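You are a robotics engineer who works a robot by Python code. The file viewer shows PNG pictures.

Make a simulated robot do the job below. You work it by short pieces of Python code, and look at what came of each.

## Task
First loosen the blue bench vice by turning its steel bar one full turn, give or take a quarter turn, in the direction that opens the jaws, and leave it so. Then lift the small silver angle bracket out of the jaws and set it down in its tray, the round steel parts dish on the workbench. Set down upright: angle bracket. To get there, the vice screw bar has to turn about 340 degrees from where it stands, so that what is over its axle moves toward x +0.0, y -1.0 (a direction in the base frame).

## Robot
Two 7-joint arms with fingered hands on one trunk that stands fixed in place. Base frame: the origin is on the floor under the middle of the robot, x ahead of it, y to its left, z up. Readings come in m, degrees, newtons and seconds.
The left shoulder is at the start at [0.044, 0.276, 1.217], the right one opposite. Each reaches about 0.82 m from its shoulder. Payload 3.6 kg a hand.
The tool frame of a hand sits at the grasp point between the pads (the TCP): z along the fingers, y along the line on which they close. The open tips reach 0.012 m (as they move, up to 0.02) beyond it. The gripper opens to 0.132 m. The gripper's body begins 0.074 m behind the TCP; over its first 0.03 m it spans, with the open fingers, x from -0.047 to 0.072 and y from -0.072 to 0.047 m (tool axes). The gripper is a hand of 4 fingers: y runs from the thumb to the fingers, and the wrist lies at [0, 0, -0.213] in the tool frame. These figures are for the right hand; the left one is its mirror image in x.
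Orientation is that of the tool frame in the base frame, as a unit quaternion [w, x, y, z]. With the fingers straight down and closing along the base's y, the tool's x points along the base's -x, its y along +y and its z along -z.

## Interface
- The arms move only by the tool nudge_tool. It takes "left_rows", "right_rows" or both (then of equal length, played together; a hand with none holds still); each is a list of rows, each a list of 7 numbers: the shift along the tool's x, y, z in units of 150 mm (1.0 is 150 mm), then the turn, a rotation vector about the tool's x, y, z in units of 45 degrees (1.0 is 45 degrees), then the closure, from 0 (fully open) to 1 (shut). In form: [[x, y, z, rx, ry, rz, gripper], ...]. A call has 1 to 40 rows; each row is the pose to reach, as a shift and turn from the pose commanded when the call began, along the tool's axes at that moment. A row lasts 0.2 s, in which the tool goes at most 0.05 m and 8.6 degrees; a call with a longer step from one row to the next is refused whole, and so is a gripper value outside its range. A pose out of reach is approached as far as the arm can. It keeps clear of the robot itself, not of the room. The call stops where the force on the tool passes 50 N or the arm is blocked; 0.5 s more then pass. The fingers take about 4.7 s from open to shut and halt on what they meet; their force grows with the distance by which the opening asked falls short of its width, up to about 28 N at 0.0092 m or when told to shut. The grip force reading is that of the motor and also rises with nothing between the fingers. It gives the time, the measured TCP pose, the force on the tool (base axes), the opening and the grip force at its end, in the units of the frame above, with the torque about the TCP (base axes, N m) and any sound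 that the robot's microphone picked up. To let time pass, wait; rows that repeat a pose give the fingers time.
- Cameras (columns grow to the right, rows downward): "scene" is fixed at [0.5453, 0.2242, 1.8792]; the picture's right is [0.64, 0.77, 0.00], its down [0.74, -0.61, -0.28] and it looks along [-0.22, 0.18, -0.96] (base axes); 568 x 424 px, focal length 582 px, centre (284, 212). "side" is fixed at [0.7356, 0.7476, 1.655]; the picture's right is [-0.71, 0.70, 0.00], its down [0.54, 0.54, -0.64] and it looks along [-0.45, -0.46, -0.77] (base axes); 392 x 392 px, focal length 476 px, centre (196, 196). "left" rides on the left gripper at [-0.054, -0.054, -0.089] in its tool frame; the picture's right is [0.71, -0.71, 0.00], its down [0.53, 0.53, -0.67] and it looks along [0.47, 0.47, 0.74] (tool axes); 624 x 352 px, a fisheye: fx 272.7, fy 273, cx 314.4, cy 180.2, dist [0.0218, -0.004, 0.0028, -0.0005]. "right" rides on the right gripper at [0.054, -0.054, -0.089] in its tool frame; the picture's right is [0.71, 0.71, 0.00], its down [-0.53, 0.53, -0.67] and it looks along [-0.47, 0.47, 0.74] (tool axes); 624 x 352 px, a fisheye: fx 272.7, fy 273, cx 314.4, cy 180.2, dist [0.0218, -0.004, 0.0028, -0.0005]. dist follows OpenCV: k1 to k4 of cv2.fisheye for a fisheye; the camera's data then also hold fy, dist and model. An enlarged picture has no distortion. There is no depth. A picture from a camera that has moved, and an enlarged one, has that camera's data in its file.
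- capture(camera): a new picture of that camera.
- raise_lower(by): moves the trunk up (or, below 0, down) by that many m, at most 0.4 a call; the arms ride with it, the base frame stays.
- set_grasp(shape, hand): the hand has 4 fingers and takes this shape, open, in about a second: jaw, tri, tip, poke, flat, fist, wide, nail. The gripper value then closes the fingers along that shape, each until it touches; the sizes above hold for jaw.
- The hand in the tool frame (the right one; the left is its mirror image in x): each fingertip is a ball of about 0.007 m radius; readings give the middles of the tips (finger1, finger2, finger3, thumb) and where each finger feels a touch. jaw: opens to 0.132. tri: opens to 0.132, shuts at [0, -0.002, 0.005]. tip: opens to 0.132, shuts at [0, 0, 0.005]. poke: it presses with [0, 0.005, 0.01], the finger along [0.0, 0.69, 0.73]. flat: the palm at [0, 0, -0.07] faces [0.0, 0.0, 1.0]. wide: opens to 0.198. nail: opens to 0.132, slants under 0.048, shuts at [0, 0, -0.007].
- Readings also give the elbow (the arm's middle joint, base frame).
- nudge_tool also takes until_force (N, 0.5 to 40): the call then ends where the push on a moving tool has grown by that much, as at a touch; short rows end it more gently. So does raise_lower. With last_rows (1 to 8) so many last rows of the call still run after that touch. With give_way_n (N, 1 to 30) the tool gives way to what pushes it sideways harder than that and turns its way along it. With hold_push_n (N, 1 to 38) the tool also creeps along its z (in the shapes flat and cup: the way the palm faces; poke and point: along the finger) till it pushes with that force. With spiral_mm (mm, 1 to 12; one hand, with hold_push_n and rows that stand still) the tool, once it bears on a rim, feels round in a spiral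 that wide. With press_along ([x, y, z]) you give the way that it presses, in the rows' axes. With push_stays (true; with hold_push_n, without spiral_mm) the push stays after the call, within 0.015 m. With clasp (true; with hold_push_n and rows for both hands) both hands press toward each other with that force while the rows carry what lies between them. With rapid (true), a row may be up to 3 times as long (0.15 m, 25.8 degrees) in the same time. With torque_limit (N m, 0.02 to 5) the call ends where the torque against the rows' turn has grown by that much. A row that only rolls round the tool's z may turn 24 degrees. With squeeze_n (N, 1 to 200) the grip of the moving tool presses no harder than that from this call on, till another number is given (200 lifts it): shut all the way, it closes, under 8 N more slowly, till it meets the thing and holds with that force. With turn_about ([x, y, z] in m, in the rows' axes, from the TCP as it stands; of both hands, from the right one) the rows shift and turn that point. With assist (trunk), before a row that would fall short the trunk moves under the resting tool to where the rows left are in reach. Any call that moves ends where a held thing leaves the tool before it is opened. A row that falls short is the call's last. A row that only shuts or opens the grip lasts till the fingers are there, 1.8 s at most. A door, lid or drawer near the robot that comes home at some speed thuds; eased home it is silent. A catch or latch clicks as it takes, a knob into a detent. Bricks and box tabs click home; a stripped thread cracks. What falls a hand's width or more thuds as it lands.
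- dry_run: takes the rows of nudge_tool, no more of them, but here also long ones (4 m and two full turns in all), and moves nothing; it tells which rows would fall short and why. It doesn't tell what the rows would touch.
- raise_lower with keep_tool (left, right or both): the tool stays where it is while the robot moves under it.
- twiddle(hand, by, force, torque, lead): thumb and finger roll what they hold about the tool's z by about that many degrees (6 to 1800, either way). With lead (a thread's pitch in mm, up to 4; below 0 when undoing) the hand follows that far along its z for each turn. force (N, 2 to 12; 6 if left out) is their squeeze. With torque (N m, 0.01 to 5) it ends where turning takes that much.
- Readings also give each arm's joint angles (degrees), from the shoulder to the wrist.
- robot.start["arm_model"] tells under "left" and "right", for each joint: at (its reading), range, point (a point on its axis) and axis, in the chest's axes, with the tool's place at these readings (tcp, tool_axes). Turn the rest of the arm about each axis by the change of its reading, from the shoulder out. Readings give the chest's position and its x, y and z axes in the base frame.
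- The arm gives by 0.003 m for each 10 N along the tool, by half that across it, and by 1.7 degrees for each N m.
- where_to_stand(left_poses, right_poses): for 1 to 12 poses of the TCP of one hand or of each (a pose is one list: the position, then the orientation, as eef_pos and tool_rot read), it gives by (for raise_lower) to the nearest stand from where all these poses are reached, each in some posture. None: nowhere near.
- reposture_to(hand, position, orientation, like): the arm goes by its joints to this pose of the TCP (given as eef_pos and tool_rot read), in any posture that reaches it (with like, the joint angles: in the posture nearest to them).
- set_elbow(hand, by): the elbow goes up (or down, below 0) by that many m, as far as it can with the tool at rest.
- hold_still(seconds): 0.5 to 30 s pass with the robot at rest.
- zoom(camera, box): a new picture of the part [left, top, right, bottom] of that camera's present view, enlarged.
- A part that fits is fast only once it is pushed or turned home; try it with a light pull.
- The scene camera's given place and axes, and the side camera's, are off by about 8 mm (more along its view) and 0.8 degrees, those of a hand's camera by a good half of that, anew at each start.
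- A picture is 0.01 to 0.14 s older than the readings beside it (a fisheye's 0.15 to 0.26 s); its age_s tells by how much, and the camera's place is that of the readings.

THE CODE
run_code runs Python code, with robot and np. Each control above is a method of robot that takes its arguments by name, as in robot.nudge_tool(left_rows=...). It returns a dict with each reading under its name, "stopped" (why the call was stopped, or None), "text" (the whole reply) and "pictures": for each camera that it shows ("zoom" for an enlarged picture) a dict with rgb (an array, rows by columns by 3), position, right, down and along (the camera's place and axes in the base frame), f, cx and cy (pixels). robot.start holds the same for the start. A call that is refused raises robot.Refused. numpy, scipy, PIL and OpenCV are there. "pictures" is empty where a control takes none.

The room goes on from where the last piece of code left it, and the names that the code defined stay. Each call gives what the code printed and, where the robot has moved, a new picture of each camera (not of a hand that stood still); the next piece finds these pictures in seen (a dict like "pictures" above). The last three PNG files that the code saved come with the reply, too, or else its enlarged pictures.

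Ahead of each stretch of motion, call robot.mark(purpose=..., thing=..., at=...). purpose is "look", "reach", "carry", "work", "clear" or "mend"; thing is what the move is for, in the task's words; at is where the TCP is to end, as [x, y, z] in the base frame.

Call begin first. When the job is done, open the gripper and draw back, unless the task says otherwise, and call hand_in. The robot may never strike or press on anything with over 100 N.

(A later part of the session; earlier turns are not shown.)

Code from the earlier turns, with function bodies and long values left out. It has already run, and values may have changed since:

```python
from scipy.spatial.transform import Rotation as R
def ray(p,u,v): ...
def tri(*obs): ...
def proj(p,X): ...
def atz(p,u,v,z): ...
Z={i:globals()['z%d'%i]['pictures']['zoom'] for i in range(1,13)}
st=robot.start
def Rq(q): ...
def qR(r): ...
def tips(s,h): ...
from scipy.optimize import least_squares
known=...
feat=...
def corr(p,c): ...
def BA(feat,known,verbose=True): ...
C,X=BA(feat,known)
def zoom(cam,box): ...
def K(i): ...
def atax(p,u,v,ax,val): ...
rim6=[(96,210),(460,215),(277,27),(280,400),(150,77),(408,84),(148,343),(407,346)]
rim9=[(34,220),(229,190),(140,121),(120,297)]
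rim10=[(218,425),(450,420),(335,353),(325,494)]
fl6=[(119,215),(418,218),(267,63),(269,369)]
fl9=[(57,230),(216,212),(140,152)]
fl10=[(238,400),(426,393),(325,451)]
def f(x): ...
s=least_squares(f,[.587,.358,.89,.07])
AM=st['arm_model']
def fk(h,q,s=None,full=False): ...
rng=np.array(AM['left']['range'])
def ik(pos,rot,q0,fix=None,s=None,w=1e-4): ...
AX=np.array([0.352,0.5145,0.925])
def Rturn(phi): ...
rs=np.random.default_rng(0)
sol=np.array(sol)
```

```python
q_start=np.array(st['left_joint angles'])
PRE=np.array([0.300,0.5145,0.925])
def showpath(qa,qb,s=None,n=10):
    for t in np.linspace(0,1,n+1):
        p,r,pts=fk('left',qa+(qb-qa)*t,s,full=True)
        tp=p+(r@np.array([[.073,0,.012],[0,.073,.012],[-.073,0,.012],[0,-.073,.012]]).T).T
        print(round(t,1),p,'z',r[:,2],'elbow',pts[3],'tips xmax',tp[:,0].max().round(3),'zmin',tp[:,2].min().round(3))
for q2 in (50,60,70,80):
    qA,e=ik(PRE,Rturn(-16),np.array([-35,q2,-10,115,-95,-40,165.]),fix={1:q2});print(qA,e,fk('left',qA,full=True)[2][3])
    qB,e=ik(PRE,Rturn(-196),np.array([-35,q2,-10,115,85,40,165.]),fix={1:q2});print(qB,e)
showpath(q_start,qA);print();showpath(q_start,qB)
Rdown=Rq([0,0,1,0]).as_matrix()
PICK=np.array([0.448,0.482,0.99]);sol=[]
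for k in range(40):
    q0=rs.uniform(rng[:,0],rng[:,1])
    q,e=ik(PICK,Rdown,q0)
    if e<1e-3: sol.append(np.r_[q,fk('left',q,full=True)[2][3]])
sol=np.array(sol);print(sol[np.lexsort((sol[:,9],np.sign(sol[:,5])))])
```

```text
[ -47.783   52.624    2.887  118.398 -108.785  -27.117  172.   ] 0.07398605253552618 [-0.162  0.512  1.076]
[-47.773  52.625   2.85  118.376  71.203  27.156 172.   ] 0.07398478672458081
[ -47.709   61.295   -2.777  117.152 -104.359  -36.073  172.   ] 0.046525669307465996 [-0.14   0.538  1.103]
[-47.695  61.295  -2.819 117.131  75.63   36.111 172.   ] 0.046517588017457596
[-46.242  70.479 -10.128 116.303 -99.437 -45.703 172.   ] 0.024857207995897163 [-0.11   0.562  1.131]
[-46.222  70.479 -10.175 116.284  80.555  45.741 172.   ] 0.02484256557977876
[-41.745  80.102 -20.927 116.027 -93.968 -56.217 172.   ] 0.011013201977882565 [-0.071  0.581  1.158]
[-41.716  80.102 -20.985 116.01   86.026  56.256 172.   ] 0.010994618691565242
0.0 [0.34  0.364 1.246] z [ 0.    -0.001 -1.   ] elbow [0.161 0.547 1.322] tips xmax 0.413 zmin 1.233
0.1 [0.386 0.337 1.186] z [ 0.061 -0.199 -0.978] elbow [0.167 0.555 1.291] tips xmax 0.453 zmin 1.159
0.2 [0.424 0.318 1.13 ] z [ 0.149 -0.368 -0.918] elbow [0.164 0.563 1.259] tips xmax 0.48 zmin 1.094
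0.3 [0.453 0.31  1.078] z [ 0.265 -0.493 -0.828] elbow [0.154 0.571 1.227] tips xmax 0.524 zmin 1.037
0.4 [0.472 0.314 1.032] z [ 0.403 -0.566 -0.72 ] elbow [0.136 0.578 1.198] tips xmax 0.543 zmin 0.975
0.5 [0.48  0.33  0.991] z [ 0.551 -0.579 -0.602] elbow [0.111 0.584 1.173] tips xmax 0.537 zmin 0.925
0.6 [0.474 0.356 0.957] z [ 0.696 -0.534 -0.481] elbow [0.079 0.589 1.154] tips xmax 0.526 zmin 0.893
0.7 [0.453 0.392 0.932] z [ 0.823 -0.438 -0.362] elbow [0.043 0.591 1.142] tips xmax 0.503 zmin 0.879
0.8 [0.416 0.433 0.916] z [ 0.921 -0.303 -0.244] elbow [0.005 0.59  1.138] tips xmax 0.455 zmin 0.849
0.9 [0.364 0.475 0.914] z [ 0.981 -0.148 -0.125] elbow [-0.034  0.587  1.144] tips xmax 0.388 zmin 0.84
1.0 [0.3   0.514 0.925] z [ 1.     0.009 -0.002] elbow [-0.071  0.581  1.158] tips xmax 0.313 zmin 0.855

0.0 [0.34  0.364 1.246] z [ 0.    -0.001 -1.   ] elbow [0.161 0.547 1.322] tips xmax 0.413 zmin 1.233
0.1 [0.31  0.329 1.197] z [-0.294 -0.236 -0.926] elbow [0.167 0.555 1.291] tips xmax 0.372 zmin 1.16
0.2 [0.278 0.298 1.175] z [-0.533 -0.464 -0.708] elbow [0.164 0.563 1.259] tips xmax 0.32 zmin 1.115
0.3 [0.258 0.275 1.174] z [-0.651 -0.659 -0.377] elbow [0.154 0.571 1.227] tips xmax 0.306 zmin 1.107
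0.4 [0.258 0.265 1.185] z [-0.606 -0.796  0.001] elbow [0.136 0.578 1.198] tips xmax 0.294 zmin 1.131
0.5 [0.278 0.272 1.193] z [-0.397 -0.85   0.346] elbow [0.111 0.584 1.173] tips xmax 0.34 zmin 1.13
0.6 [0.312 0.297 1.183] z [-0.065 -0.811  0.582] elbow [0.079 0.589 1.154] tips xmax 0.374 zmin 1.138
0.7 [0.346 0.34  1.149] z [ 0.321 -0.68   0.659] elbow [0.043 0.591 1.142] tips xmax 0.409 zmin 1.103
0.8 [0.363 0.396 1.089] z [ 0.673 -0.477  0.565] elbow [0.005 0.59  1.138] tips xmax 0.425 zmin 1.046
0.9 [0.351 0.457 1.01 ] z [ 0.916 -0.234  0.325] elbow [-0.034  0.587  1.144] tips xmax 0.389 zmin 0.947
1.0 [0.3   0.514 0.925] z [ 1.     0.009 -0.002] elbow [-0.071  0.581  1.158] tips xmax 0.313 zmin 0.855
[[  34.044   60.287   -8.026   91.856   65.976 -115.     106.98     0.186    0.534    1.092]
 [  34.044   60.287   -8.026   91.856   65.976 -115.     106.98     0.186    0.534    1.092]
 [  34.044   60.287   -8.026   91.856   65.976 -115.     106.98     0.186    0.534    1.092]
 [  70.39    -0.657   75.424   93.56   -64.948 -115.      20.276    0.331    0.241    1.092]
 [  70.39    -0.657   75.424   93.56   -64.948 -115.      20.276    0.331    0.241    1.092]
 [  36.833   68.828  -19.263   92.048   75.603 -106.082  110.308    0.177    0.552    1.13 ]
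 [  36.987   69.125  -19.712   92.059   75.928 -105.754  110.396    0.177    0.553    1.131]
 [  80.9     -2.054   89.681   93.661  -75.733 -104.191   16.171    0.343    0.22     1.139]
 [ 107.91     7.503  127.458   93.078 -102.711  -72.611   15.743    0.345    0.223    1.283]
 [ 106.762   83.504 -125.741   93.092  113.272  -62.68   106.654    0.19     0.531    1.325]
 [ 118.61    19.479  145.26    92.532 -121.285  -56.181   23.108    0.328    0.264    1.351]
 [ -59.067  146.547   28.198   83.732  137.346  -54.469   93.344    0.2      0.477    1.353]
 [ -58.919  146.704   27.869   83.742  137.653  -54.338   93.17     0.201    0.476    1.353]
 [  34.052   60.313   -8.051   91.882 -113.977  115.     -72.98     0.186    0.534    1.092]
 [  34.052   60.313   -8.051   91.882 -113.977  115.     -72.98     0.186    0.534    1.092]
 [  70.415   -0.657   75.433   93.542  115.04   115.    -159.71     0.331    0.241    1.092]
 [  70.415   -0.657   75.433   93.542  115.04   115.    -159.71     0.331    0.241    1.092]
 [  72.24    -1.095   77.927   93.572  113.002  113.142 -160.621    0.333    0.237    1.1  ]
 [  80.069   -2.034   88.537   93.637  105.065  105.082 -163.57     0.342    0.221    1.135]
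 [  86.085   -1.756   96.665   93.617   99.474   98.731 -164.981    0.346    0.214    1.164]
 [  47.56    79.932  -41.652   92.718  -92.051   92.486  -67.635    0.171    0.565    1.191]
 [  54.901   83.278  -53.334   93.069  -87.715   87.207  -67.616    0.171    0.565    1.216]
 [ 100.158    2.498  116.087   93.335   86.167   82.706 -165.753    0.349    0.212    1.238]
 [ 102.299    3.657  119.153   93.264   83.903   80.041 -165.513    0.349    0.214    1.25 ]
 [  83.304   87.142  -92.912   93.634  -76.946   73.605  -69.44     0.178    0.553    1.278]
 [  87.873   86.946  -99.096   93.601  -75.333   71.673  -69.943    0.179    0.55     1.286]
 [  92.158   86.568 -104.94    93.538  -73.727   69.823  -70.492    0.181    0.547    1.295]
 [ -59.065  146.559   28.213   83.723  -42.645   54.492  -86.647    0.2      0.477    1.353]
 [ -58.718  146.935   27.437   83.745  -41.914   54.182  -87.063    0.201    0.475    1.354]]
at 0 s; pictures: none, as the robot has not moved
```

```python
def torows(p0,R0,poses):
    rows=[];prev=np.zeros(3)
    for p,Rm,g in poses:
        d=R0.T@(np.array(p)-p0)/0.15
        rv=R.from_matrix(R0.T@Rm).as_rotvec();a=np.linalg.norm(rv)
        if a>1e-6:
            c=[rv/a*(a+2*np.pi*k) for k in(-2,-1,0,1)]
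            rv=min(c,key=lambda x:np.linalg.norm(x-prev))
        prev=rv
        rows.append([float(x) for x in list(d)+list(np.degrees(rv)/45)+[g]])
    return rows
def steps(p0,R0,poses):
    o=[];pp,rr=p0,R0
    for p,Rm,g in poses:
        o.append((np.linalg.norm(p-pp),np.degrees(R.from_matrix(rr.T@Rm).magnitude())));pp,rr=p,Rm
    return np.array(o)
p0=np.array(st['left_eef_pos']);R0=Rq(st['left_tool_rot']).as_matrix()
Ry=lambda a:R.from_rotvec([0,np.radians(a),0]).as_matrix()
Rz=lambda a:R.from_rotvec([0,0,np.radians(a)]).as_matrix()
print(np.degrees(R.from_matrix(Rturn(0).T@Ry(-90)@R0).as_rotvec()))
def bez(P,t):
    P=[np.array(p,float) for p in P]
    while len(P)>1: P=[a*(1-t)+b*t for a,b in zip(P,P[1:])]
    return P[0]
def wayin(roll,n):
    o=[]
    for t in np.linspace(0,1,n+1)[1:]:
        p=bez([p0,[.32,.50,1.10],[.28,.5145,.96],PRE],t)
        o.append((p,Ry(-90*t**1.3)@R0@Rz(roll*t),0.2*min(1,2*t)))
    return o
for roll in (-20,-110,-200):
    W=wayin(roll,14)
    Re=W[-1][1]
    W+= [(AX,Re,.2)]+[(AX,Re@Rz(a),.2) for a in np.linspace(0,352,17)[1:]]
    try:
        d=robot.dry_run(left_rows=torows(p0,R0,W));print(roll,d)
    except robot.Refused as e: print(roll,'ref',e)
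for q2 in (28,32,36):
    qC,e=ik(PRE,Rturn(-110),np.array([-35,q2,16,115,-17,12,165.]),fix={1:q2});print(qC,e,fk('left',qC,full=True)[2][3])
showpath(q_start,qC)
```

```text
[  0.   0. -90.]
-20 {'stopped': None, 'text': 'left hand would fall short: row 10, 11, 12, 13, 14, 15, 16, 17, 18, 19, 20, 21, 22, 23, 24, 25, 26, 27, 28 (row 10: joint 2, 5 at its end (1 is at the shoulder); short by 0.005 m and 2.0 degrees; another posture of the arm reaches the last pose; with assist the robot looks for a place from which the rows are in reach)\nleft fingertips at the last pose, as now bent (base frame): [[0.355, 0.549, 0.991], [0.355, 0.579, 0.892], [0.355, 0.481, 0.862], [0.355, 0.45, 0.961]]', 'left hand would fall short': 'row 10, 11, 12, 13, 14, 15, 16, 17, 18, 19, 20, 21, 22, 23, 24, 25, 26, 27, 28 (row 10: joint 2, 5 at its end (1 is at the shoulder); short by 0.005 m and 2.0 degrees; another posture of the arm reaches the last pose; with assist the robot looks for a place from which the rows are in reach)', 'left fingertips at the last pose, as now bent (base frame)': [[0.355, 0.549, 0.991], [0.355, 0.579, 0.892], [0.355, 0.481, 0.862], [0.355, 0.45, 0.961]], 'pictures': {}}
-110 {'stopped': None, 'text': 'left hand would fall short: row 10, 11, 12, 13, 14, 15, 16, 17, 18, 19, 20, 21, 22, 23, 24, 25, 26, 27, 28, 29, 30 (row 10: joint 2, 5 at its end (1 is at the shoulder); short by 0.005 m and 3.0 degrees; another posture of the arm reaches the last pose; with assist the robot looks for a place from which the rows are in reach)\nleft fingertips at the last pose, as now bent (base frame): [[0.355, 0.579, 0.892], [0.355, 0.481, 0.862], [0.355, 0.45, 0.961], [0.355, 0.549, 0.991]]', 'left hand would fall short': 'row 10, 11, 12, 13, 14, 15, 16, 17, 18, 19, 20, 21, 22, 23,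 24, 25, 26, 27, 28, 29, 30 (row 10: joint 2, 5 at its end (1 is at the shoulder); short by 0.005 m and 3.0 degrees; another posture of the arm reaches the last pose; with assist the robot looks for a place from which the rows are in reach)', 'left fingertips at the last pose, as now bent (base frame)': [[0.355, 0.579, 0.892], [0.355, 0.481, 0.862], [0.355, 0.45, 0.961], [0.355, 0.549, 0.991]], 'pictures': {}}
-200 {'stopped': None, 'text': 'left hand would fall short: row 10, 11, 12, 13, 14, 15, 16, 17, 18, 19, 20, 21, 22, 23, 24, 25, 26, 27, 28, 29, 30, 31 (row 10: joint 2, 5 at its end (1 is at the shoulder); short by 0.004 m and 3.0 degrees; another posture of the arm reaches the last pose; with assist the robot looks for a place from which the rows are in reach)\nleft fingertips at the last pose, as now bent (base frame): [[0.355, 0.481, 0.862], [0.355, 0.45, 0.961], [0.355, 0.549, 0.991], [0.355, 0.579, 0.892]]', 'left hand would fall short': 'row 10, 11, 12, 13, 14, 15, 16, 17, 18, 19, 20, 21, 22, 23, 24, 25, 26, 27, 28, 29, 30, 31 (row 10: joint 2, 5 at its end (1 is at the shoulder); short by 0.004 m and 3.0 degrees; another posture of the arm reaches the last pose; with assist the robot looks for a place from which the rows are in reach)', 'left fingertips at the last pose, as now bent (base frame)': [[0.355, 0.481, 0.862], [0.355, 0.45, 0.961], [0.355, 0.549, 0.991], [0.355, 0.579, 0.892]], 'pictures': {}}
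[-42.193  28.     20.032 115.579 -23.636  18.305 171.177] 4.503930528286457e-09 [-0.178  0.419  0.991]
[-43.495  32.     17.31  115.489  -7.432  17.096 156.79 ] 5.460228749943476e-09 [-0.18   0.435  1.004]
[-44.618  36.     14.664 115.41    9.541  17.189 141.615] 1.5496265997328955e-08 [-0.179  0.451  1.018]
0.0 [0.34  0.364 1.246] z [ 0.    -0.001 -1.   ] elbow [0.161 0.547 1.322] tips xmax 0.413 zmin 1.233
0.1 [0.344 0.308 1.196] z [-0.146 -0.241 -0.959] elbow [0.187 0.546 1.284] tips xmax 0.412 zmin 1.17
0.2 [0.336 0.257 1.162] z [-0.291 -0.49  -0.822] elbow [0.201 0.547 1.236] tips xmax 0.39 zmin 1.115
0.3 [0.328 0.216 1.145] z [-0.378 -0.717 -0.585] elbow [0.2   0.549 1.182] tips xmax 0.384 zmin 1.08
0.4 [0.329 0.193 1.142] z [-0.36  -0.889 -0.282] elbow [0.181 0.549 1.126] tips xmax 0.393 zmin 1.07
0.5 [0.343 0.193 1.142] z [-0.213 -0.977  0.03 ] elbow [0.146 0.546 1.074] tips xmax 0.398 zmin 1.083
0.6 [0.367 0.219 1.133] z [ 0.05  -0.958  0.281] elbow [0.095 0.54  1.03 ] tips xmax 0.434 zmin 1.072
0.7 [0.39  0.271 1.105] z [ 0.375 -0.83   0.414] elbow [0.032 0.528 1.   ] tips xmax 0.462 zmin 1.045
0.8 [0.395 0.344 1.056] z [ 0.69  -0.604  0.398] elbow [-0.038  0.509  0.988] tips xmax 0.451 zmin 1.01
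0.9 [0.368 0.429 0.991] z [ 0.917 -0.313  0.246] elbow [-0.111  0.484  0.993] tips xmax 0.401 zmin 0.924
1.0 [0.3   0.515 0.925] z [ 1. -0.  0.] elbow [-0.179  0.451  1.018] tips xmax 0.312 zmin 0.856
at 0 s; pictures: scene, side
```

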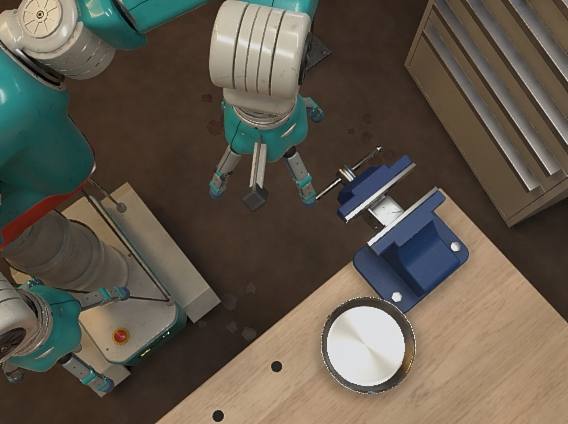

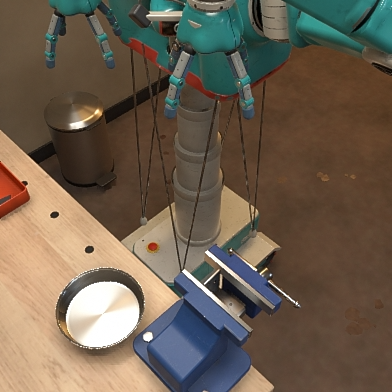

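```python
boxes=[([.368,.44,.89],[.60,.59,1.007]),([.338,.428,.908],[.37,.60,.942]),([.47,-.8,.80],[1.2,.62,.884]),([.51,.28,.88],[.665,.435,.924]),([.26,-.03,1.16],[.44,.15,1.45])]
def bdist(P,boxes=boxes):
    P=np.atleast_2d(P)
    return min(np.linalg.norm(np.maximum(0,np.maximum(np.array(a)-P,P-np.array(b))),axis=1).min() for a,b in boxes)
def handpts(r=.073,rx=None):
    rx=rx or r
    o=[]
    for z,f in((.005,1),(-.03,.95),(-.07,.6)):
        o+=[[rx*f,0,z],[-rx*f,0,z],[0,max(r*f,.04 if z<0 else 0),z],[0,-max(r*f,.04 if z<0 else 0),z]]
    return np.array(o+[[-.062,-.062,-.089]])
HP=handpts()
qA,e=ik(PRE,Rturn(-14.3),np.array([-38,83,-28,116,-92,-59,170.]),fix={1:83});print(qA,e)
def jpath(qs,n=8):
    return np.vstack([qs[0]]+[a+(b-a)*t for a,b in zip(qs,qs[1:]) for t in np.linspace(0,1,n+1)[1:]])
from scipy.optimize import minimize
def cost(v,qa,qb,HP=HP,clr=.045,s=None):
    Q=jpath([qa,v,qb],6);F=[fk('left',q,s) for q in Q]
    P=np.array([f[0] for f in F]);Zs=np.array([f[1][:,2] for f in F])
    c=np.linalg.norm(np.diff(P,axis=0),axis=1).sum()+0.12*np.linalg.norm(np.diff(Zs,axis=0),axis=1).sum()
    c+=0.0006*(np.linalg.norm(v-qa)+np.linalg.norm(v-qb))
    c+=sum(3*max(0,clr-bdist(p+HP@r.T)) for p,r in F[1:-1])
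    return c
o=minimize(cost,(q_start+qA)/2+[0,0,0,25,0,0,0],args=(q_start,qA),method='L-BFGS-B',bounds=[(a+6,b-6) for a,b in rng],options=dict(maxiter=60,eps=1e-2,gtol=1e-7))
V=o.x;print(V,o.fun)
showpath(q_start,V,n=5);showpath(V,qA,n=5)
print([round(bdist(fk('left',q)[0]+HP@fk('left',q)[1].T),3) for q in jpath([q_start,V,qA])])
```

```text
[-39.321  83.    -25.29  115.782 -92.888 -59.444 171.211] 1.1680885072780654e-09
[ 38.147 100.925 -37.537 138.    -92.74   41.451  81.064] 1.2641746727386929
0.0 [0.34  0.364 1.246] z [ 0.    -0.001 -1.   ] elbow [0.161 0.547 1.322] tips xmax 0.413 zmin 1.233
0.2 [0.371 0.353 1.193] z [ 0.117 -0.08  -0.99 ] elbow [0.151 0.558 1.301] tips xmax 0.437 zmin 1.173
0.4 [0.393 0.344 1.147] z [ 0.236 -0.148 -0.96 ] elbow [0.137 0.568 1.285] tips xmax 0.45 zmin 1.116
0.6 [0.404 0.332 1.109] z [ 0.344 -0.22  -0.913] elbow [0.12  0.575 1.274] tips xmax 0.473 zmin 1.069
0.8 [0.403 0.315 1.078] z [ 0.429 -0.308 -0.849] elbow [0.103 0.58  1.267] tips xmax 0.474 zmin 1.038
1.0 [0.389 0.291 1.055] z [ 0.481 -0.418 -0.771] elbow [0.087 0.584 1.265] tips xmax 0.456 zmin 1.004
0.0 [0.389 0.291 1.055] z [ 0.481 -0.418 -0.771] elbow [0.087 0.584 1.265] tips xmax 0.456 zmin 1.004
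0.2 [0.405 0.282 1.025] z [ 0.539 -0.589 -0.602] elbow [0.08  0.59  1.234] tips xmax 0.459 zmin 0.961
0.4 [0.414 0.303 0.998] z [ 0.667 -0.625 -0.407] elbow [0.061 0.594 1.204] tips xmax 0.471 zmin 0.942
0.6 [0.408 0.356 0.97 ] z [ 0.825 -0.515 -0.233] elbow [0.03  0.596 1.18 ] tips xmax 0.459 zmin 0.903
0.8 [0.372 0.431 0.942] z [ 0.952 -0.287 -0.103] elbow [-0.011  0.593  1.166] tips xmax 0.405 zmin 0.868
1.0 [0.3   0.514 0.925] z [ 1. -0. -0.] elbow [-0.058  0.585  1.165] tips xmax 0.312 zmin 0.854
[np.float64(0.141), np.float64(0.137), np.float64(0.14), np.float64(0.134), np.float64(0.118), np.float64(0.092), np.float64(0.074), np.float64(0.074), np.float64(0.089), np.float64(0.058), np.float64(0.044), np.float64(0.042), np.float64(0.045), np.float64(0.009), np.float64(0.0), np.float64(0.0), np.float64(0.033)]
at 0 s; pictures: none, as the robot has not moved
```

```python
m=AM['left'];AXS=np.array(m['axis']);AXS/=np.linalg.norm(AXS,axis=1)[:,None];PTS=np.array(m['point']);AT=np.array(m['at'])
KS=np.array([[[0,-a[2],a[1]],[a[2],0,-a[0]],[-a[1],a[0],0]] for a in AXS])
def fkv(Q,s=None):
    s=s or st
    Q=np.atleast_2d(Q);n=len(Q);Rm=np.tile(np.eye(3),(n,1,1));t=np.zeros((n,3))
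    for i in range(7):
        th=np.radians(Q[:,i]-AT[i])[:,None,None]
        r=np.eye(3)+np.sin(th)*KS[i]+(1-np.cos(th))*(KS[i]@KS[i])
        t=np.einsum('nij,nj->ni',Rm,PTS[i]-r@PTS[i])+t;Rm=Rm@r
    Cx=np.array(s['chest axes']).T;c=np.array(s['chest position'])
    return (Rm@np.array(m['tcp'])+t)@Cx.T+c,Cx@Rm@np.array(m['tool_axes']).T
BL=np.array([b[0] for b in boxes]);BH=np.array([b[1] for b in boxes])
def clear(P,Rm,HP=HP):
    W=P[:,None,:]+np.einsum('nij,kj->nki',Rm,HP)
    d=np.linalg.norm(np.maximum(0,np.maximum(BL-W[:,:,None,:],W[:,:,None,:]-BH)),axis=3)
    return d.min(axis=(1,2))
from scipy.optimize import differential_evolution
def cost(v,qa,qb,clr=.04):
    Q=jpath([qa,v,qb],20);P,Rm=fkv(Q)
    c=np.linalg.norm(np.diff(P,axis=0),axis=1).sum()+0.1*np.linalg.norm(np.diff(Rm[:,:,2],axis=0),axis=1).sum()
    c+=0.001*(np.linalg.norm(v-qa)+np.linalg.norm(v-qb))
    return c+3*np.maximum(0,clr-clear(P,Rm)).sum()
import time
res={}
for xpre,q2 in((.285,83),(.285,72)):
    t0=time.time()
    qb,e=ik(np.array([xpre,.5145,.925]),Rturn(-8),np.array([-38,q2,-28,116,-92,-59,165.]),fix={1:q2})
    o=differential_evolution(cost,[(-60,100),(50,140),(-120,30),(90,140),(-158,-40),(-60,112),(-40,170)],args=(q_start,qb),seed=1,maxiter=60,popsize=12,tol=1e-4)
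    res[q2]=(o.x,qb);print(qb,e,o.x,o.fun,time.time()-t0)
    showpath(q_start,o.x,n=5);showpath(o.x,qb,n=5);print(clear(*fkv(jpath([q_start,o.x,qb]))))
```

```text
[-42.556  83.    -24.332 116.265 -94.615 -61.035 165.623] 1.8563620683708429e-09 [-38.833  87.053 -30.121 140.    -81.781 -56.997 119.656] 1.1604820038440384 2.9137895107269287
0.0 [0.34  0.364 1.246] z [ 0.    -0.001 -1.   ] elbow [0.161 0.547 1.322] tips xmax 0.413 zmin 1.233
0.2 [0.395 0.306 1.12 ] z [ 0.084 -0.363 -0.928] elbow [0.159 0.565 1.263] tips xmax 0.455 zmin 1.084
0.4 [0.411 0.269 1.025] z [ 0.256 -0.63  -0.733] elbow [0.129 0.58  1.21 ] tips xmax 0.482 zmin 0.974
0.6 [0.396 0.267 0.969] z [ 0.52  -0.706 -0.48 ] elbow [0.078 0.591 1.175] tips xmax 0.459 zmin 0.9
0.8 [0.356 0.309 0.95 ] z [ 0.808 -0.531 -0.254] elbow [0.016 0.594 1.164] tips xmax 0.404 zmin 0.894
1.0 [0.283 0.386 0.962] z [ 0.986 -0.128 -0.104] elbow [-0.046  0.589  1.181] tips xmax 0.305 zmin 0.89
0.0 [0.283 0.386 0.962] z [ 0.986 -0.128 -0.104] elbow [-0.046  0.589  1.181] tips xmax 0.305 zmin 0.89
0.2 [0.286 0.412 0.952] z [ 0.992 -0.095 -0.081] elbow [-0.05   0.588  1.179] tips xmax 0.306 zmin 0.879
0.4 [0.288 0.437 0.944] z [ 0.996 -0.066 -0.059] elbow [-0.054  0.587  1.176] tips xmax 0.305 zmin 0.87
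0.6 [0.289 0.463 0.936] z [ 0.999 -0.04  -0.037] elbow [-0.057  0.586  1.174] tips xmax 0.304 zmin 0.863
0.8 [0.288 0.489 0.93 ] z [ 1.    -0.019 -0.018] elbow [-0.061  0.585  1.172] tips xmax 0.301 zmin 0.857
1.0 [0.285 0.514 0.925] z [ 1.  0. -0.] elbow [-0.065  0.584  1.17 ] tips xmax 0.297 zmin 0.853
[0.141 0.109 0.106 0.097 0.055 0.039 0.059 0.049 0.053 0.047 0.042 0.04  0.04  0.042 0.043 0.045 0.048]
[ -48.771   72.     -10.721  115.861 -102.634  -48.841  167.915] 3.20614695280481e-09 [-57.916  76.945  -2.589 139.996 -84.861 -34.404 125.837] 1.1610865865394309 2.9519662857055664
0.0 [0.34  0.364 1.246] z [ 0.    -0.001 -1.   ] elbow [0.161 0.547 1.322] tips xmax 0.413 zmin 1.233
0.2 [0.387 0.307 1.118] z [ 0.046 -0.347 -0.937] elbow [0.164 0.564 1.251] tips xmax 0.446 zmin 1.085
0.4 [0.394 0.268 1.023] z [ 0.185 -0.631 -0.754] elbow [0.127 0.581 1.184] tips xmax 0.466 zmin 0.971
0.6 [0.378 0.266 0.969] z [ 0.447 -0.732 -0.515] elbow [0.056 0.59  1.142] tips xmax 0.441 zmin 0.902
0.8 [0.342 0.311 0.951] z [ 0.755 -0.576 -0.315] elbow [-0.032  0.586  1.14 ] tips xmax 0.396 zmin 0.897
1.0 [0.278 0.391 0.968] z [ 0.961 -0.208 -0.18 ] elbow [-0.113  0.569  1.183] tips xmax 0.307 zmin 0.895
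0.0 [0.278 0.391 0.968] z [ 0.961 -0.208 -0.18 ] elbow [-0.113  0.569  1.183] tips xmax 0.307 zmin 0.895
0.2 [0.284 0.42  0.958] z [ 0.978 -0.148 -0.148] elbow [-0.114  0.568  1.175] tips xmax 0.307 zmin 0.884
0.4 [0.287 0.447 0.949] z [ 0.989 -0.097 -0.112] elbow [-0.114  0.567  1.167] tips xmax 0.306 zmin 0.875
0.6 [0.288 0.472 0.94 ] z [ 0.996 -0.055 -0.075] elbow [-0.114  0.566  1.159] tips xmax 0.305 zmin 0.867
0.8 [0.287 0.494 0.932] z [ 0.999 -0.023 -0.037] elbow [-0.113  0.565  1.151] tips xmax 0.302 zmin 0.859
1.0 [0.285 0.514 0.925] z [ 1.  0. -0.] elbow [-0.113  0.564  1.142] tips xmax 0.297 zmin 0.853
[0.141 0.11  0.108 0.097 0.057 0.039 0.059 0.053 0.053 0.047 0.043 0.04  0.04  0.042 0.044 0.046 0.048]
at 0 s; pictures: none, as the robot has not moved
```

```python
print([atz(K(10),u,v,.882) for u,v in((200,50),(330,165),(500,316))],[atz(K(9),u,v,.882) for u,v in((130,20),(250,132))])
def clearb(P,Rm,HP=HP):
    W=P[:,None,:]+np.einsum('nij,kj->nki',Rm,HP)
    return np.linalg.norm(np.maximum(0,np.maximum(BL-W[:,:,None,:],W[:,:,None,:]-BH)),axis=3).min(axis=1)
def cost(v,qa,qb,clr):
    Q=jpath([qa,v,qb],20);P,Rm=fkv(Q)
    c=np.linalg.norm(np.diff(P,axis=0),axis=1).sum()+0.1*np.linalg.norm(np.diff(Rm[:,:,2],axis=0),axis=1).sum()
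    c+=0.0005*(np.linalg.norm(v-qa)+np.linalg.norm(v-qb))
    c+=10*max(0,min(P[0,2],P[20,2])-P[:21,2].min()-.03)
    return c+3*np.maximum(0,clr-clearb(P,Rm)).sum()
qb,e=ik(np.array([.29,.5145,.925]),Rturn(-12),np.array([-38,83,-28,116,-92,-59,165.]),fix={1:83})
for seed,lo,hi in((1,-70,-20),(2,20,112)):
    o=differential_evolution(cost,[(-60,100),(40,140),(-120,40),(80,140),(-158,-40),(lo,hi),(-40,170)],args=(q_start,qb,np.array([.06,.04,.075,.075,.07])),seed=seed,maxiter=100,popsize=12,tol=1e-4)
    res[seed]=(o.x,qb);print(qb,e,o.x,o.fun)
    showpath(q_start,o.x,n=5);showpath(o.x,qb,n=5);print(clearb(*fkv(jpath([q_start,o.x,qb],30))).min(0))
```

```text
[array([0.465, 0.128, 0.882]), array([0.467, 0.224, 0.882]), array([0.469, 0.387, 0.882])] [array([0.466, 0.184, 0.882]), array([0.465, 0.353, 0.882])]
[-41.499  83.    -24.622 116.118 -94.041 -60.492 169.386] 8.821536709687109e-10 [-53.978  75.42   -8.844 140.    -83.372 -33.181  96.208] 1.0287663581638387
0.0 [0.34  0.364 1.246] z [ 0.    -0.001 -1.   ] elbow [0.161 0.547 1.322] tips xmax 0.413 zmin 1.233
0.2 [0.385 0.305 1.116] z [ 0.029 -0.343 -0.939] elbow [0.166 0.563 1.252] tips xmax 0.448 zmin 1.082
0.4 [0.388 0.262 1.017] z [ 0.15  -0.635 -0.758] elbow [0.132 0.579 1.183] tips xmax 0.456 zmin 0.969
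0.6 [0.369 0.254 0.96 ] z [ 0.403 -0.753 -0.519] elbow [0.062 0.588 1.137] tips xmax 0.44 zmin 0.891
0.8 [0.334 0.294 0.938] z [ 0.723 -0.609 -0.326] elbow [-0.027  0.585  1.129] tips xmax 0.381 zmin 0.873
1.0 [0.271 0.375 0.948] z [ 0.95  -0.225 -0.217] elbow [-0.113  0.568  1.167] tips xmax 0.305 zmin 0.887
0.0 [0.271 0.375 0.948] z [ 0.95  -0.225 -0.217] elbow [-0.113  0.568  1.167] tips xmax 0.305 zmin 0.887
0.2 [0.278 0.405 0.936] z [ 0.968 -0.158 -0.193] elbow [-0.102  0.572  1.166] tips xmax 0.306 zmin 0.869
0.4 [0.283 0.434 0.927] z [ 0.982 -0.1   -0.158] elbow [-0.092  0.575  1.166] tips xmax 0.305 zmin 0.856
0.6 [0.287 0.462 0.923] z [ 0.992 -0.053 -0.114] elbow [-0.082  0.579  1.166] tips xmax 0.306 zmin 0.849
0.8 [0.289 0.489 0.922] z [ 0.998 -0.019 -0.06 ] elbow [-0.073  0.582  1.167] tips xmax 0.305 zmin 0.849
1.0 [0.29  0.514 0.925] z [ 1. -0. -0.] elbow [-0.063  0.584  1.169] tips xmax 0.302 zmin 0.854
[0.059 0.04  0.075 0.082 0.098]
[-41.499  83.    -24.622 116.118 -94.041 -60.492 169.386] 8.821536709687109e-10 [ -60.      52.869   12.498  140.    -105.937   20.     134.289] 1.1156597090100933
0.0 [0.34  0.364 1.246] z [ 0.    -0.001 -1.   ] elbow [0.161 0.547 1.322] tips xmax 0.413 zmin 1.233
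0.2 [0.377 0.315 1.112] z [-0.021 -0.219 -0.976] elbow [0.184 0.557 1.237] tips xmax 0.437 zmin 1.088
0.4 [0.366 0.274 1.   ] z [ 0.017 -0.492 -0.871] elbow [0.148 0.568 1.141] tips xmax 0.436 zmin 0.955
0.6 [0.333 0.259 0.93 ] z [ 0.195 -0.681 -0.706] elbow [0.053 0.568 1.07 ] tips xmax 0.399 zmin 0.872
0.8 [0.289 0.293 0.896] z [ 0.486 -0.648 -0.586] elbow [-0.076  0.548  1.059] tips xmax 0.356 zmin 0.843
1.0 [0.223 0.368 0.896] z [ 0.733 -0.38  -0.565] elbow [-0.198  0.503  1.121] tips xmax 0.272 zmin 0.831
0.0 [0.223 0.368 0.896] z [ 0.733 -0.38  -0.565] elbow [-0.198  0.503  1.121] tips xmax 0.272 zmin 0.831
0.2 [0.251 0.377 0.896] z [ 0.823 -0.354 -0.445] elbow [-0.171  0.525  1.124] tips xmax 0.292 zmin 0.826
0.4 [0.271 0.398 0.896] z [ 0.895 -0.29  -0.338] elbow [-0.144  0.545  1.13 ] tips xmax 0.306 zmin 0.823
0.6 [0.284 0.429 0.898] z [ 0.951 -0.2   -0.237] elbow [-0.116  0.561  1.139] tips xmax 0.314 zmin 0.824
0.8 [0.291 0.469 0.906] z [ 0.987 -0.097 -0.128] elbow [-0.089  0.575  1.152] tips xmax 0.313 zmin 0.833
1.0 [0.29  0.514 0.925] z [ 1. -0. -0.] elbow [-0.063  0.584  1.169] tips xmax 0.302 zmin 0.854
[0.06  0.039 0.075 0.093 0.111]
at 0 s; pictures: none, as the robot has not moved
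```

```python
V=np.array([-53,76,-10,138,-85,-35,112.])
print(clearb(*fkv(jpath([q_start,V],40))).min(0))
pv,rv=fk('left',V);print(pv,rv[:,2])
assert clearb(*fkv(jpath([q_start,V],40))).min()>0.03
robot.mark(purpose='reach',thing='vice screw bar',at=[0.353,0.5145,0.925])
r=robot.reposture_to(hand='left',position=[float(x) for x in pv],orientation=qR(R.from_matrix(rv)),like=[float(x) for x in V])
print(r['text'])
```

```text
[0.045 0.031 0.063 0.071 0.102]
[0.274 0.386 0.943] [ 0.957 -0.206 -0.207]
clock: 6.0
left_eef_pos: [0.274, 0.3844, 0.9436]
left_tool_rot: [0.408, 0.684, 0.368, 0.48]
left_wrist_force: [-0.7, -0.7, -0.7]
left_ft_torque: [0.01, -0.01, 0.02]
left_grip_width: 0.1317
left_finger_force: 0.2
left_shape: jaw
left_fingertips: [[-0.0729, 0.0001, 0.0053], [0.0011, 0.0728, 0.0048], [0.0728, -0.0001, 0.0054], [0.0004, -0.0732, 0.0058]]
left_joint angles: [-53.7, 72.9, -8.2, 137.8, -86.1, -31.9, 111.7]
left_elbow: [-0.1234, 0.5614, 1.1595]
right_eef_pos: [0.3491, 0.0625, 1.1797]
right_tool_rot: [0.0, 0.001, 1.0, 0.0]
right_wrist_force: [-0.1, 0.4, 0.6]
right_ft_torque: [-0.03, 0.01, -0.01]
right_grip_width: 0.132
right_finger_force: 0.0
right_shape: jaw
right_fingertips: [[0.0719, 0.0003, 0.0052], [0.0002, 0.0707, 0.0055], [-0.0725, -0.0004, 0.0051], [-0.0006, -0.073, 0.0046]]
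right_joint angles: [105.8, 15.2, -55.7, 83.5, 102.3, -107.1, 3.9]
right_elbow: [0.338, -0.2108, 1.3065]
trunk travel left (down, up): [-0.473, 0.202]
chest position: [0.0035, 0.0005, 1.197]
chest axes: [[0.9999, -0.0001, -0.0153], [0.0001, 1.0, 0.0], [0.0153, 0.0, 0.9999]]
at 6 s; pictures: scene, left, side
```

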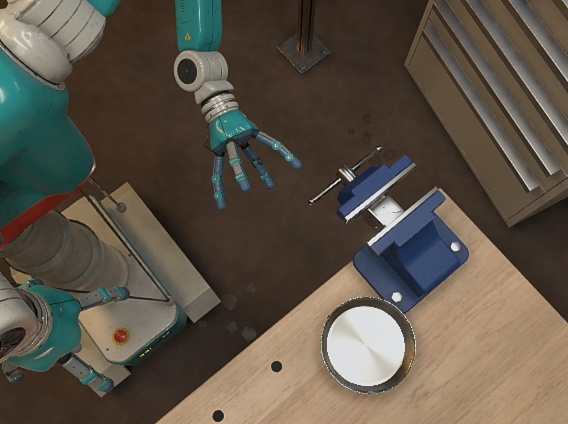

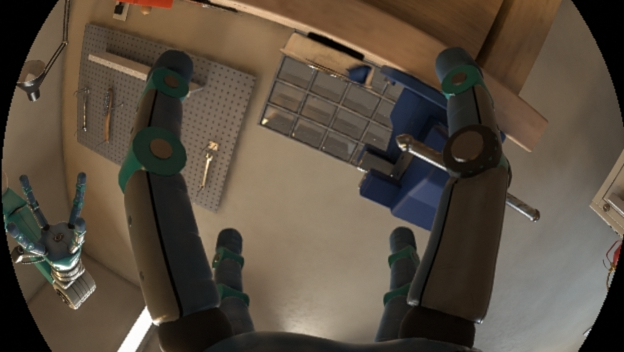

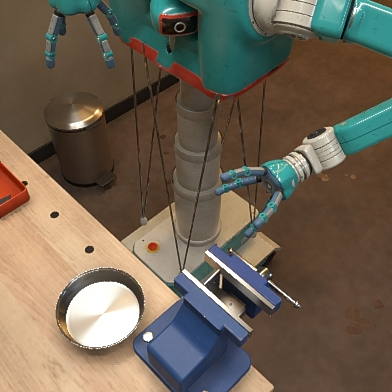

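```python
s1=r
a=zoom('left',[385,110,550,240]);b=zoom('scene',[200,135,330,225]);c=zoom('side',[205,160,300,255])
T1=tips(s1,'left')
print([proj(K(16),X[n]).round(1) for n in('ball+','ball-','mj-','fj-')])
for i in(17,18): print(i,[proj(K(i),t).round(1) for t in T1],proj(K(i),X['ball-']))
def pose(s): return np.array(s['left_eef_pos']),Rq(s['left_tool_rot']).as_matrix()
def slerp(Ra,Rb,t): return Ra@R.from_rotvec(R.from_matrix(Ra.T@Rb).as_rotvec()*t).as_matrix()
p1,R1=pose(s1)
for ph in(-12,-14,-16,-18):
    W=[(bez([p1,[.285,.5145,.925],[.305,.5145,.925]],t),slerp(R1,Rturn(ph),t),.17) for t in np.linspace(0,1,9)[1:]]
    W+=[(AX,Rturn(ph),.17)]+[(AX,Rturn(a),.17) for a in np.linspace(ph,334,21)[1:]]
    print(ph,robot.dry_run(left_rows=torows(p1,R1,W))['text'])
```

```text
zoom 16
zoom 17
zoom 18
[array([533.6, 444. ]), array([ 63.1, 221.3]), array([-67.2, 345.3]), array([-71.8, 297.6])]
17 [array([ 94.8, 325.1]), array([200.7, 244.3]), array([422.1, 152.4]), array([306.3, 234.9])] [486.605 308.108]
18 [array([ 54.9, 131.3]), array([80. , 73.5]), array([212.7, 263.5]), array([175.4, 304.4])] [107.17  377.387]
-12 every row is in reach
left fingertips at the last pose, as now bent (base frame): [[0.357, 0.45, 0.956], [0.357, 0.548, 0.99], [0.357, 0.581, 0.892], [0.357, 0.484, 0.859]]
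-14 every row is in reach
left fingertips at the last pose, as now bent (base frame): [[0.357, 0.45, 0.956], [0.357, 0.548, 0.99], [0.357, 0.581, 0.892], [0.357, 0.484, 0.859]]
-16 every row is in reach
left fingertips at the last pose, as now bent (base frame): [[0.357, 0.45, 0.956], [0.357, 0.548, 0.99], [0.357, 0.581, 0.892], [0.357, 0.484, 0.859]]
-18 left hand would fall short: row 8 (row 8: joint 7 at its end (1 is at the shoulder); short by 0.004 m and 3.0 degrees; another posture of the arm reaches the last pose; with assist the robot looks for a place from which the rows are in reach)
left fingertips at the last pose, as now bent (base frame): [[0.357, 0.45, 0.956], [0.357, 0.548, 0.99], [0.357, 0.581, 0.892], [0.357, 0.484, 0.859]]
at 6 s; pictures: scene, side, 023_zoom.png, 024_zoom.png, 025_zoom.png
```

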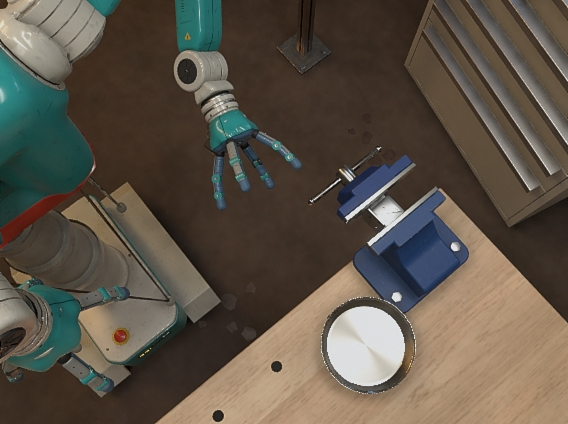

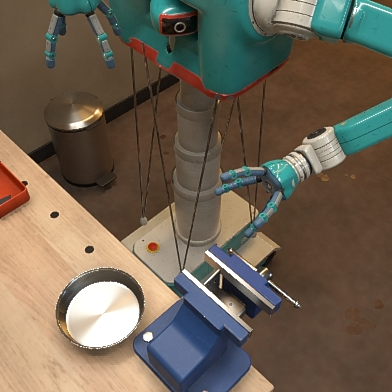

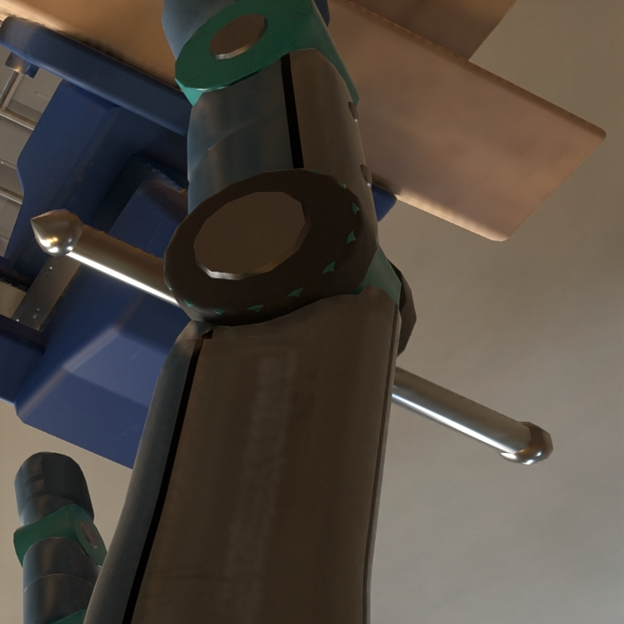

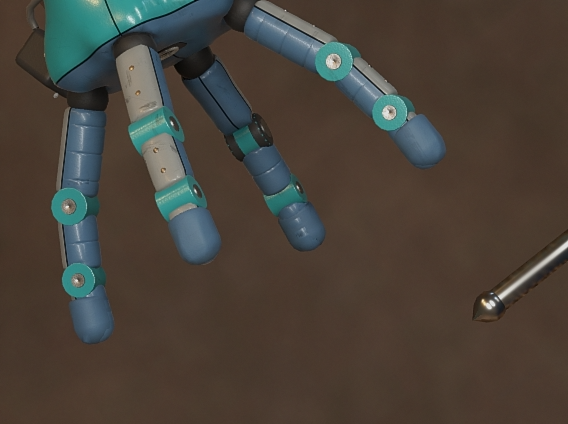

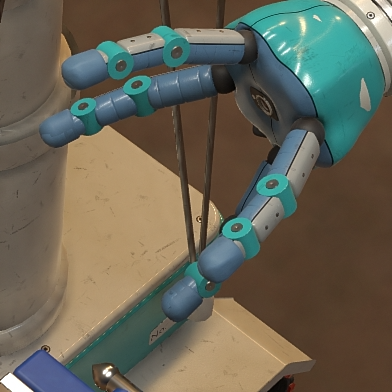

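```python
feat['ball+']+=[(Z[16],527,443),(Z[14],411,46)]
feat['ball-']+=[(Z[16],59,232),(Z[17],488,306)]
known+=[(Z[17],94,325,T1[0]),(Z[17],199,245,T1[1]),(Z[17],425,149,T1[2]),(Z[17],306,233,T1[3]),(Z[18],56,131,T1[0]),(Z[18],79,71,T1[1]),(Z[18],217,264,T1[2]),(Z[18],180,304,T1[3])]
C,X=BA(feat,known,False)
for n in X: print(n,X[n].round(4).tolist())
AX=(X['ball+']+X['ball-'])/2;d=X['ball+']-X['ball-'];print(AX.round(4).tolist(),np.degrees(np.arctan2(d[2],d[1])),np.degrees(np.arctan2(d[0],d[1])))
assert np.linalg.norm(AX-[.352,.5145,.925])<.004
PH0=-15.5
E=AX+[-.04,0,0]
ease=lambda t:t*t*(3-2*t)
W=[(bez([p1,[.282,AX[1],AX[2]],E],t),slerp(R1,Rturn(PH0),t),.17) for t in [.5*(u+ease(u)) for u in np.linspace(0,1,10)[1:]]]
print(steps(p1,R1,W).max(0))
rows=torows(p1,R1,W)
d=robot.dry_run(left_rows=rows)['text'];print(d)
assert d.startswith('every')
robot.mark(purpose='reach',thing='vice screw bar',at=[float(x) for x in AX])
s2=robot.nudge_tool(left_rows=rows);print(s2['text'])
cmd=(W[-1][0],W[-1][1])
```

```text
ball+ [0.3529, 0.5889, 0.9268]
ball- [0.353, 0.4383, 0.9274]
mj+ [0.4233, 0.5842, 1.0071]
mj- [0.4231, 0.4433, 1.0047]
fj+ [0.4741, 0.5836, 1.0073]
fj- [0.4742, 0.4433, 1.0056]
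bolt [0.5615, 0.4465, 0.9036]
dish [0.5879, 0.3574, 0.8939]
h1 [0.522, 0.2244, 0.8833]
h2 [0.5217, 0.1049, 0.8839]
estop [0.1835, -0.0506, 0.2583]
bh1 [0.441, 0.4813, 0.9792]
bh2 [0.4564, 0.482, 0.9924]
bbase_h [0.4399, 0.5167, 0.9475]
btop-x [0.4312, 0.4808, 1.0032]
btop+x [0.4681, 0.4827, 1.0042]
[0.353, 0.5136, 0.9271] -0.2390666120077392 -0.04434316306958189
[0.025 5.76 ]
every row is in reach
left fingertips at the last pose, as now bent (base frame): [[0.318, 0.444, 0.946], [0.318, 0.534, 0.997], [0.318, 0.585, 0.907], [0.318, 0.495, 0.856]]
clock: 8.3
left_eef_pos: [0.3118, 0.5156, 0.9257]
left_tool_rot: [0.562, 0.428, 0.564, 0.428]
left_wrist_force: [0.7, 0.7, 1.0]
left_ft_torque: [-0.04, 0.01, 0.02]
left_grip_width: 0.1084
left_finger_force: 0.0
left_shape: jaw
left_fingertips: [[-0.0605, -0.0003, 0.0052], [0.0003, 0.0616, 0.0049], [0.0609, 0.0004, 0.0054], [0.0004, -0.0615, 0.007]]
left_joint angles: [-41.7, 77.6, -17.1, 115.4, -95.0, -51.4, 172.1]
left_elbow: [-0.0791, 0.5775, 1.1493]
right_eef_pos: [0.3489, 0.0624, 1.1794]
right_tool_rot: [0.0, 0.001, 1.0, 0.0]
right_wrist_force: [-0.8, -0.6, 0.2]
right_ft_torque: [-0.02, -0.04, 0.02]
right_grip_width: 0.132
right_finger_force: 0.0
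right_shape: jaw
right_fingertips: [[0.0719, 0.0003, 0.0052], [0.0002, 0.0707, 0.0055], [-0.0725, -0.0004, 0.0051], [-0.0006, -0.073, 0.0046]]
right_joint angles: [106.0, 15.2, -55.6, 83.3, 102.5, -107.2, 3.9]
right_elbow: [0.3402, -0.2155, 1.3056]
left joints allow a turn about the tool's z of: [360.0, 0.0]
trunk travel left (down, up): [-0.473, 0.202]
chest position: [0.003, -0.0005, 1.195]
chest axes: [[0.9999, -0.0001, -0.0156], [0.0001, 1.0, 0.0], [0.0156, 0.0, 0.9999]]
at 8 s; pictures: scene, left, side
```

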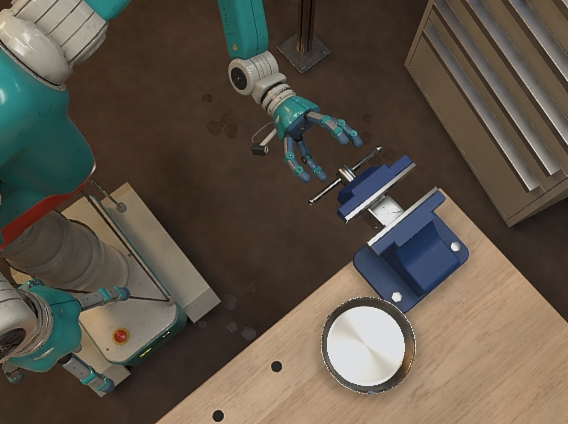

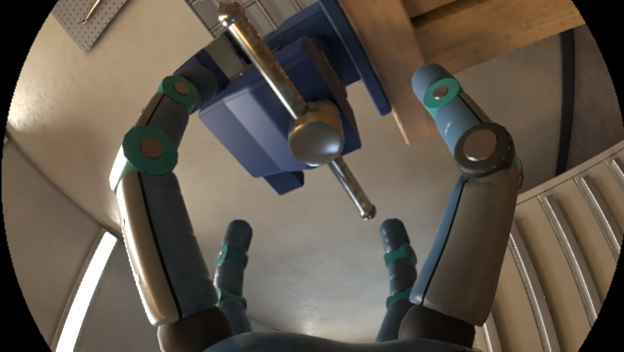

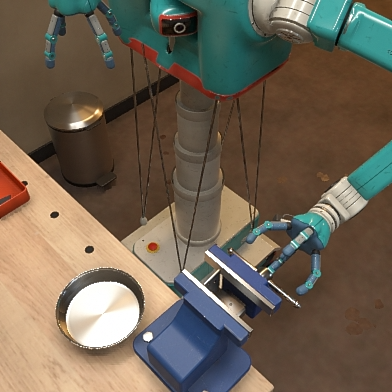

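```python
a=zoom('left',[185,0,415,230]);b=zoom('scene',[275,105,400,215]);c=zoom('side',[225,205,335,315])
T2=tips(s2,'left');print(T2.round(4).tolist())
print([proj(K(19),X[n]).round(1) for n in('ball+','ball-')],proj(K(19),AX+[-.0115,0,0]))
for i in(20,21): print(i,[proj(K(i),t).round(1) for t in T2])
```

```text
zoom 19
zoom 20
zoom 21
[[0.3171, 0.4572, 0.9416], [0.3168, 0.5324, 0.985], [0.3171, 0.5744, 0.9098], [0.3187, 0.4995, 0.8663]]
[array([468.7, 568.8]), array([130.9,  73.3])] [349.818 420.63 ]
20 [array([167. , 275.2]), array([307.8, 134. ]), array([360.9, 144.6]), array([231.6, 276.6])]
21 [array([ 98.8, 129.4]), array([228.6, 170.2]), array([273.8, 307.1]), array([144.9, 259.6])]
at 8 s; pictures: 034_zoom.png, 035_zoom.png, 036_zoom.png
```

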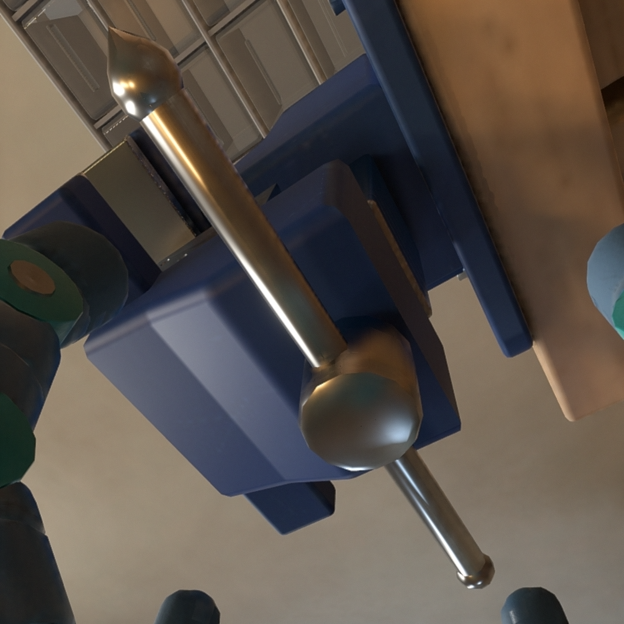

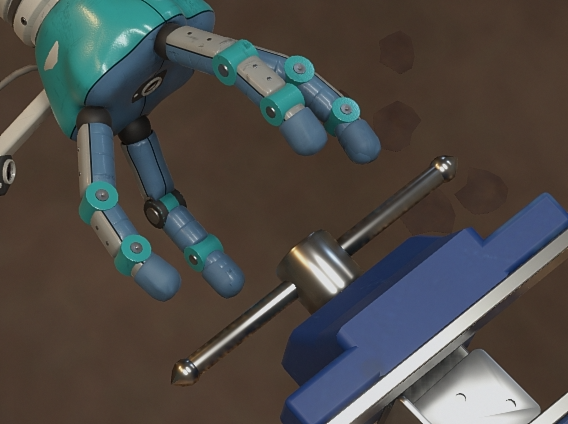

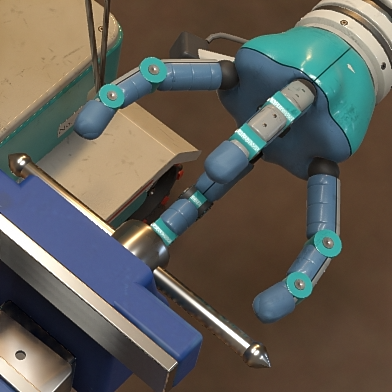

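```python
g=.17
rows=[[0,0,z/.15,0,0,0,g] for z in(.010,.023,.034,.0415)]
rows2=[[0,0,0,0,0,a/45,g] for a in(2,4,6,9,13,18,25,33,42)]
d=robot.dry_run(left_rows=rows+[[0,0,.0415/.15,0,0,a/45,g] for a in np.linspace(0,346,21)])['text'];print(d)
assert d.startswith('every')
robot.mark(purpose='reach',thing='vice screw bar',at=[0.353,0.5145,0.926])
s3=robot.nudge_tool(left_rows=rows)
def brief(s): 
    print({k:v for k,v in s.items() if k not in('text','pictures') and not k.startswith(('right','trunk','chest axes'))})
brief(s3)
if s3['stopped'] is None and np.linalg.norm(s3['left_wrist_force'])<5:
    robot.mark(purpose='work',thing='vice screw bar',at=[0.353,0.5145,0.926])
    s4=robot.nudge_tool(left_rows=rows2,torque_limit=3.0);brief(s4)
    a=zoom('scene',[285,115,410,225]);c=zoom('side',[210,215,320,325])
```

```text
every row is in reach
left fingertips at the last pose, as now bent (base frame): [[0.36, 0.462, 0.957], [0.36, 0.545, 0.979], [0.36, 0.568, 0.896], [0.361, 0.485, 0.873]]
{'stopped': None, 'clock': 9.5, 'left_eef_pos': [0.3556, 0.5151, 0.9278], 'left_tool_rot': [0.562, 0.428, 0.564, 0.428], 'left_wrist_force': [0.4, 0.0, 0.9], 'left_ft_torque': [0.03, 0.03, 0.0], 'left_grip_width': 0.1084, 'left_finger_force': 0.1, 'left_shape': 'jaw', 'left_fingertips': [[-0.0605, -0.0003, 0.0052], [0.0003, 0.0616, 0.0049], [0.0609, 0.0004, 0.0054], [0.0004, -0.0615, 0.007]], 'left_joint angles': [-33.6, 75.6, -17.7, 113.2, -91.2, -45.3, 169.5], 'left_elbow': [-0.0573, 0.5791, 1.1264], "left joints allow a turn about the tool's z of": [360.0, 0.0], 'chest position': [0.0034, -0.0004, 1.195]}
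{'stopped': None, 'clock': 11.8, 'left_eef_pos': [0.3529, 0.5146, 0.9253], 'left_tool_rot': [0.373, 0.6, 0.374, 0.6], 'left_wrist_force': [1.0, -0.5, 0.7], 'left_ft_torque': [-0.08, -0.02, 0.02], 'left_grip_width': 0.1098, 'left_finger_force': 0.0, 'left_shape': 'jaw', 'left_fingertips': [[-0.0605, -0.0003, 0.0052], [0.0003, 0.0616, 0.0049], [0.0621, 0.0003, 0.0068], [0.0005, -0.0613, 0.0056]], 'left_touch': [[-0.0625, -0.0064, -0.0032], None, [0.0624, 0.0059, -0.0038], None], 'left_joint angles': [-33.8, 74.3, -17.0, 112.9, -92.4, -44.5, 128.2], 'left_elbow': [-0.0623, 0.5765, 1.1213], "left joints allow a turn about the tool's z of": [350.0, -40.0], 'chest position': [0.0034, -0.0004, 1.195]}
zoom 22
zoom 23
at 12 s; pictures: scene, left, side, 040_zoom.png, 041_zoom.png
```

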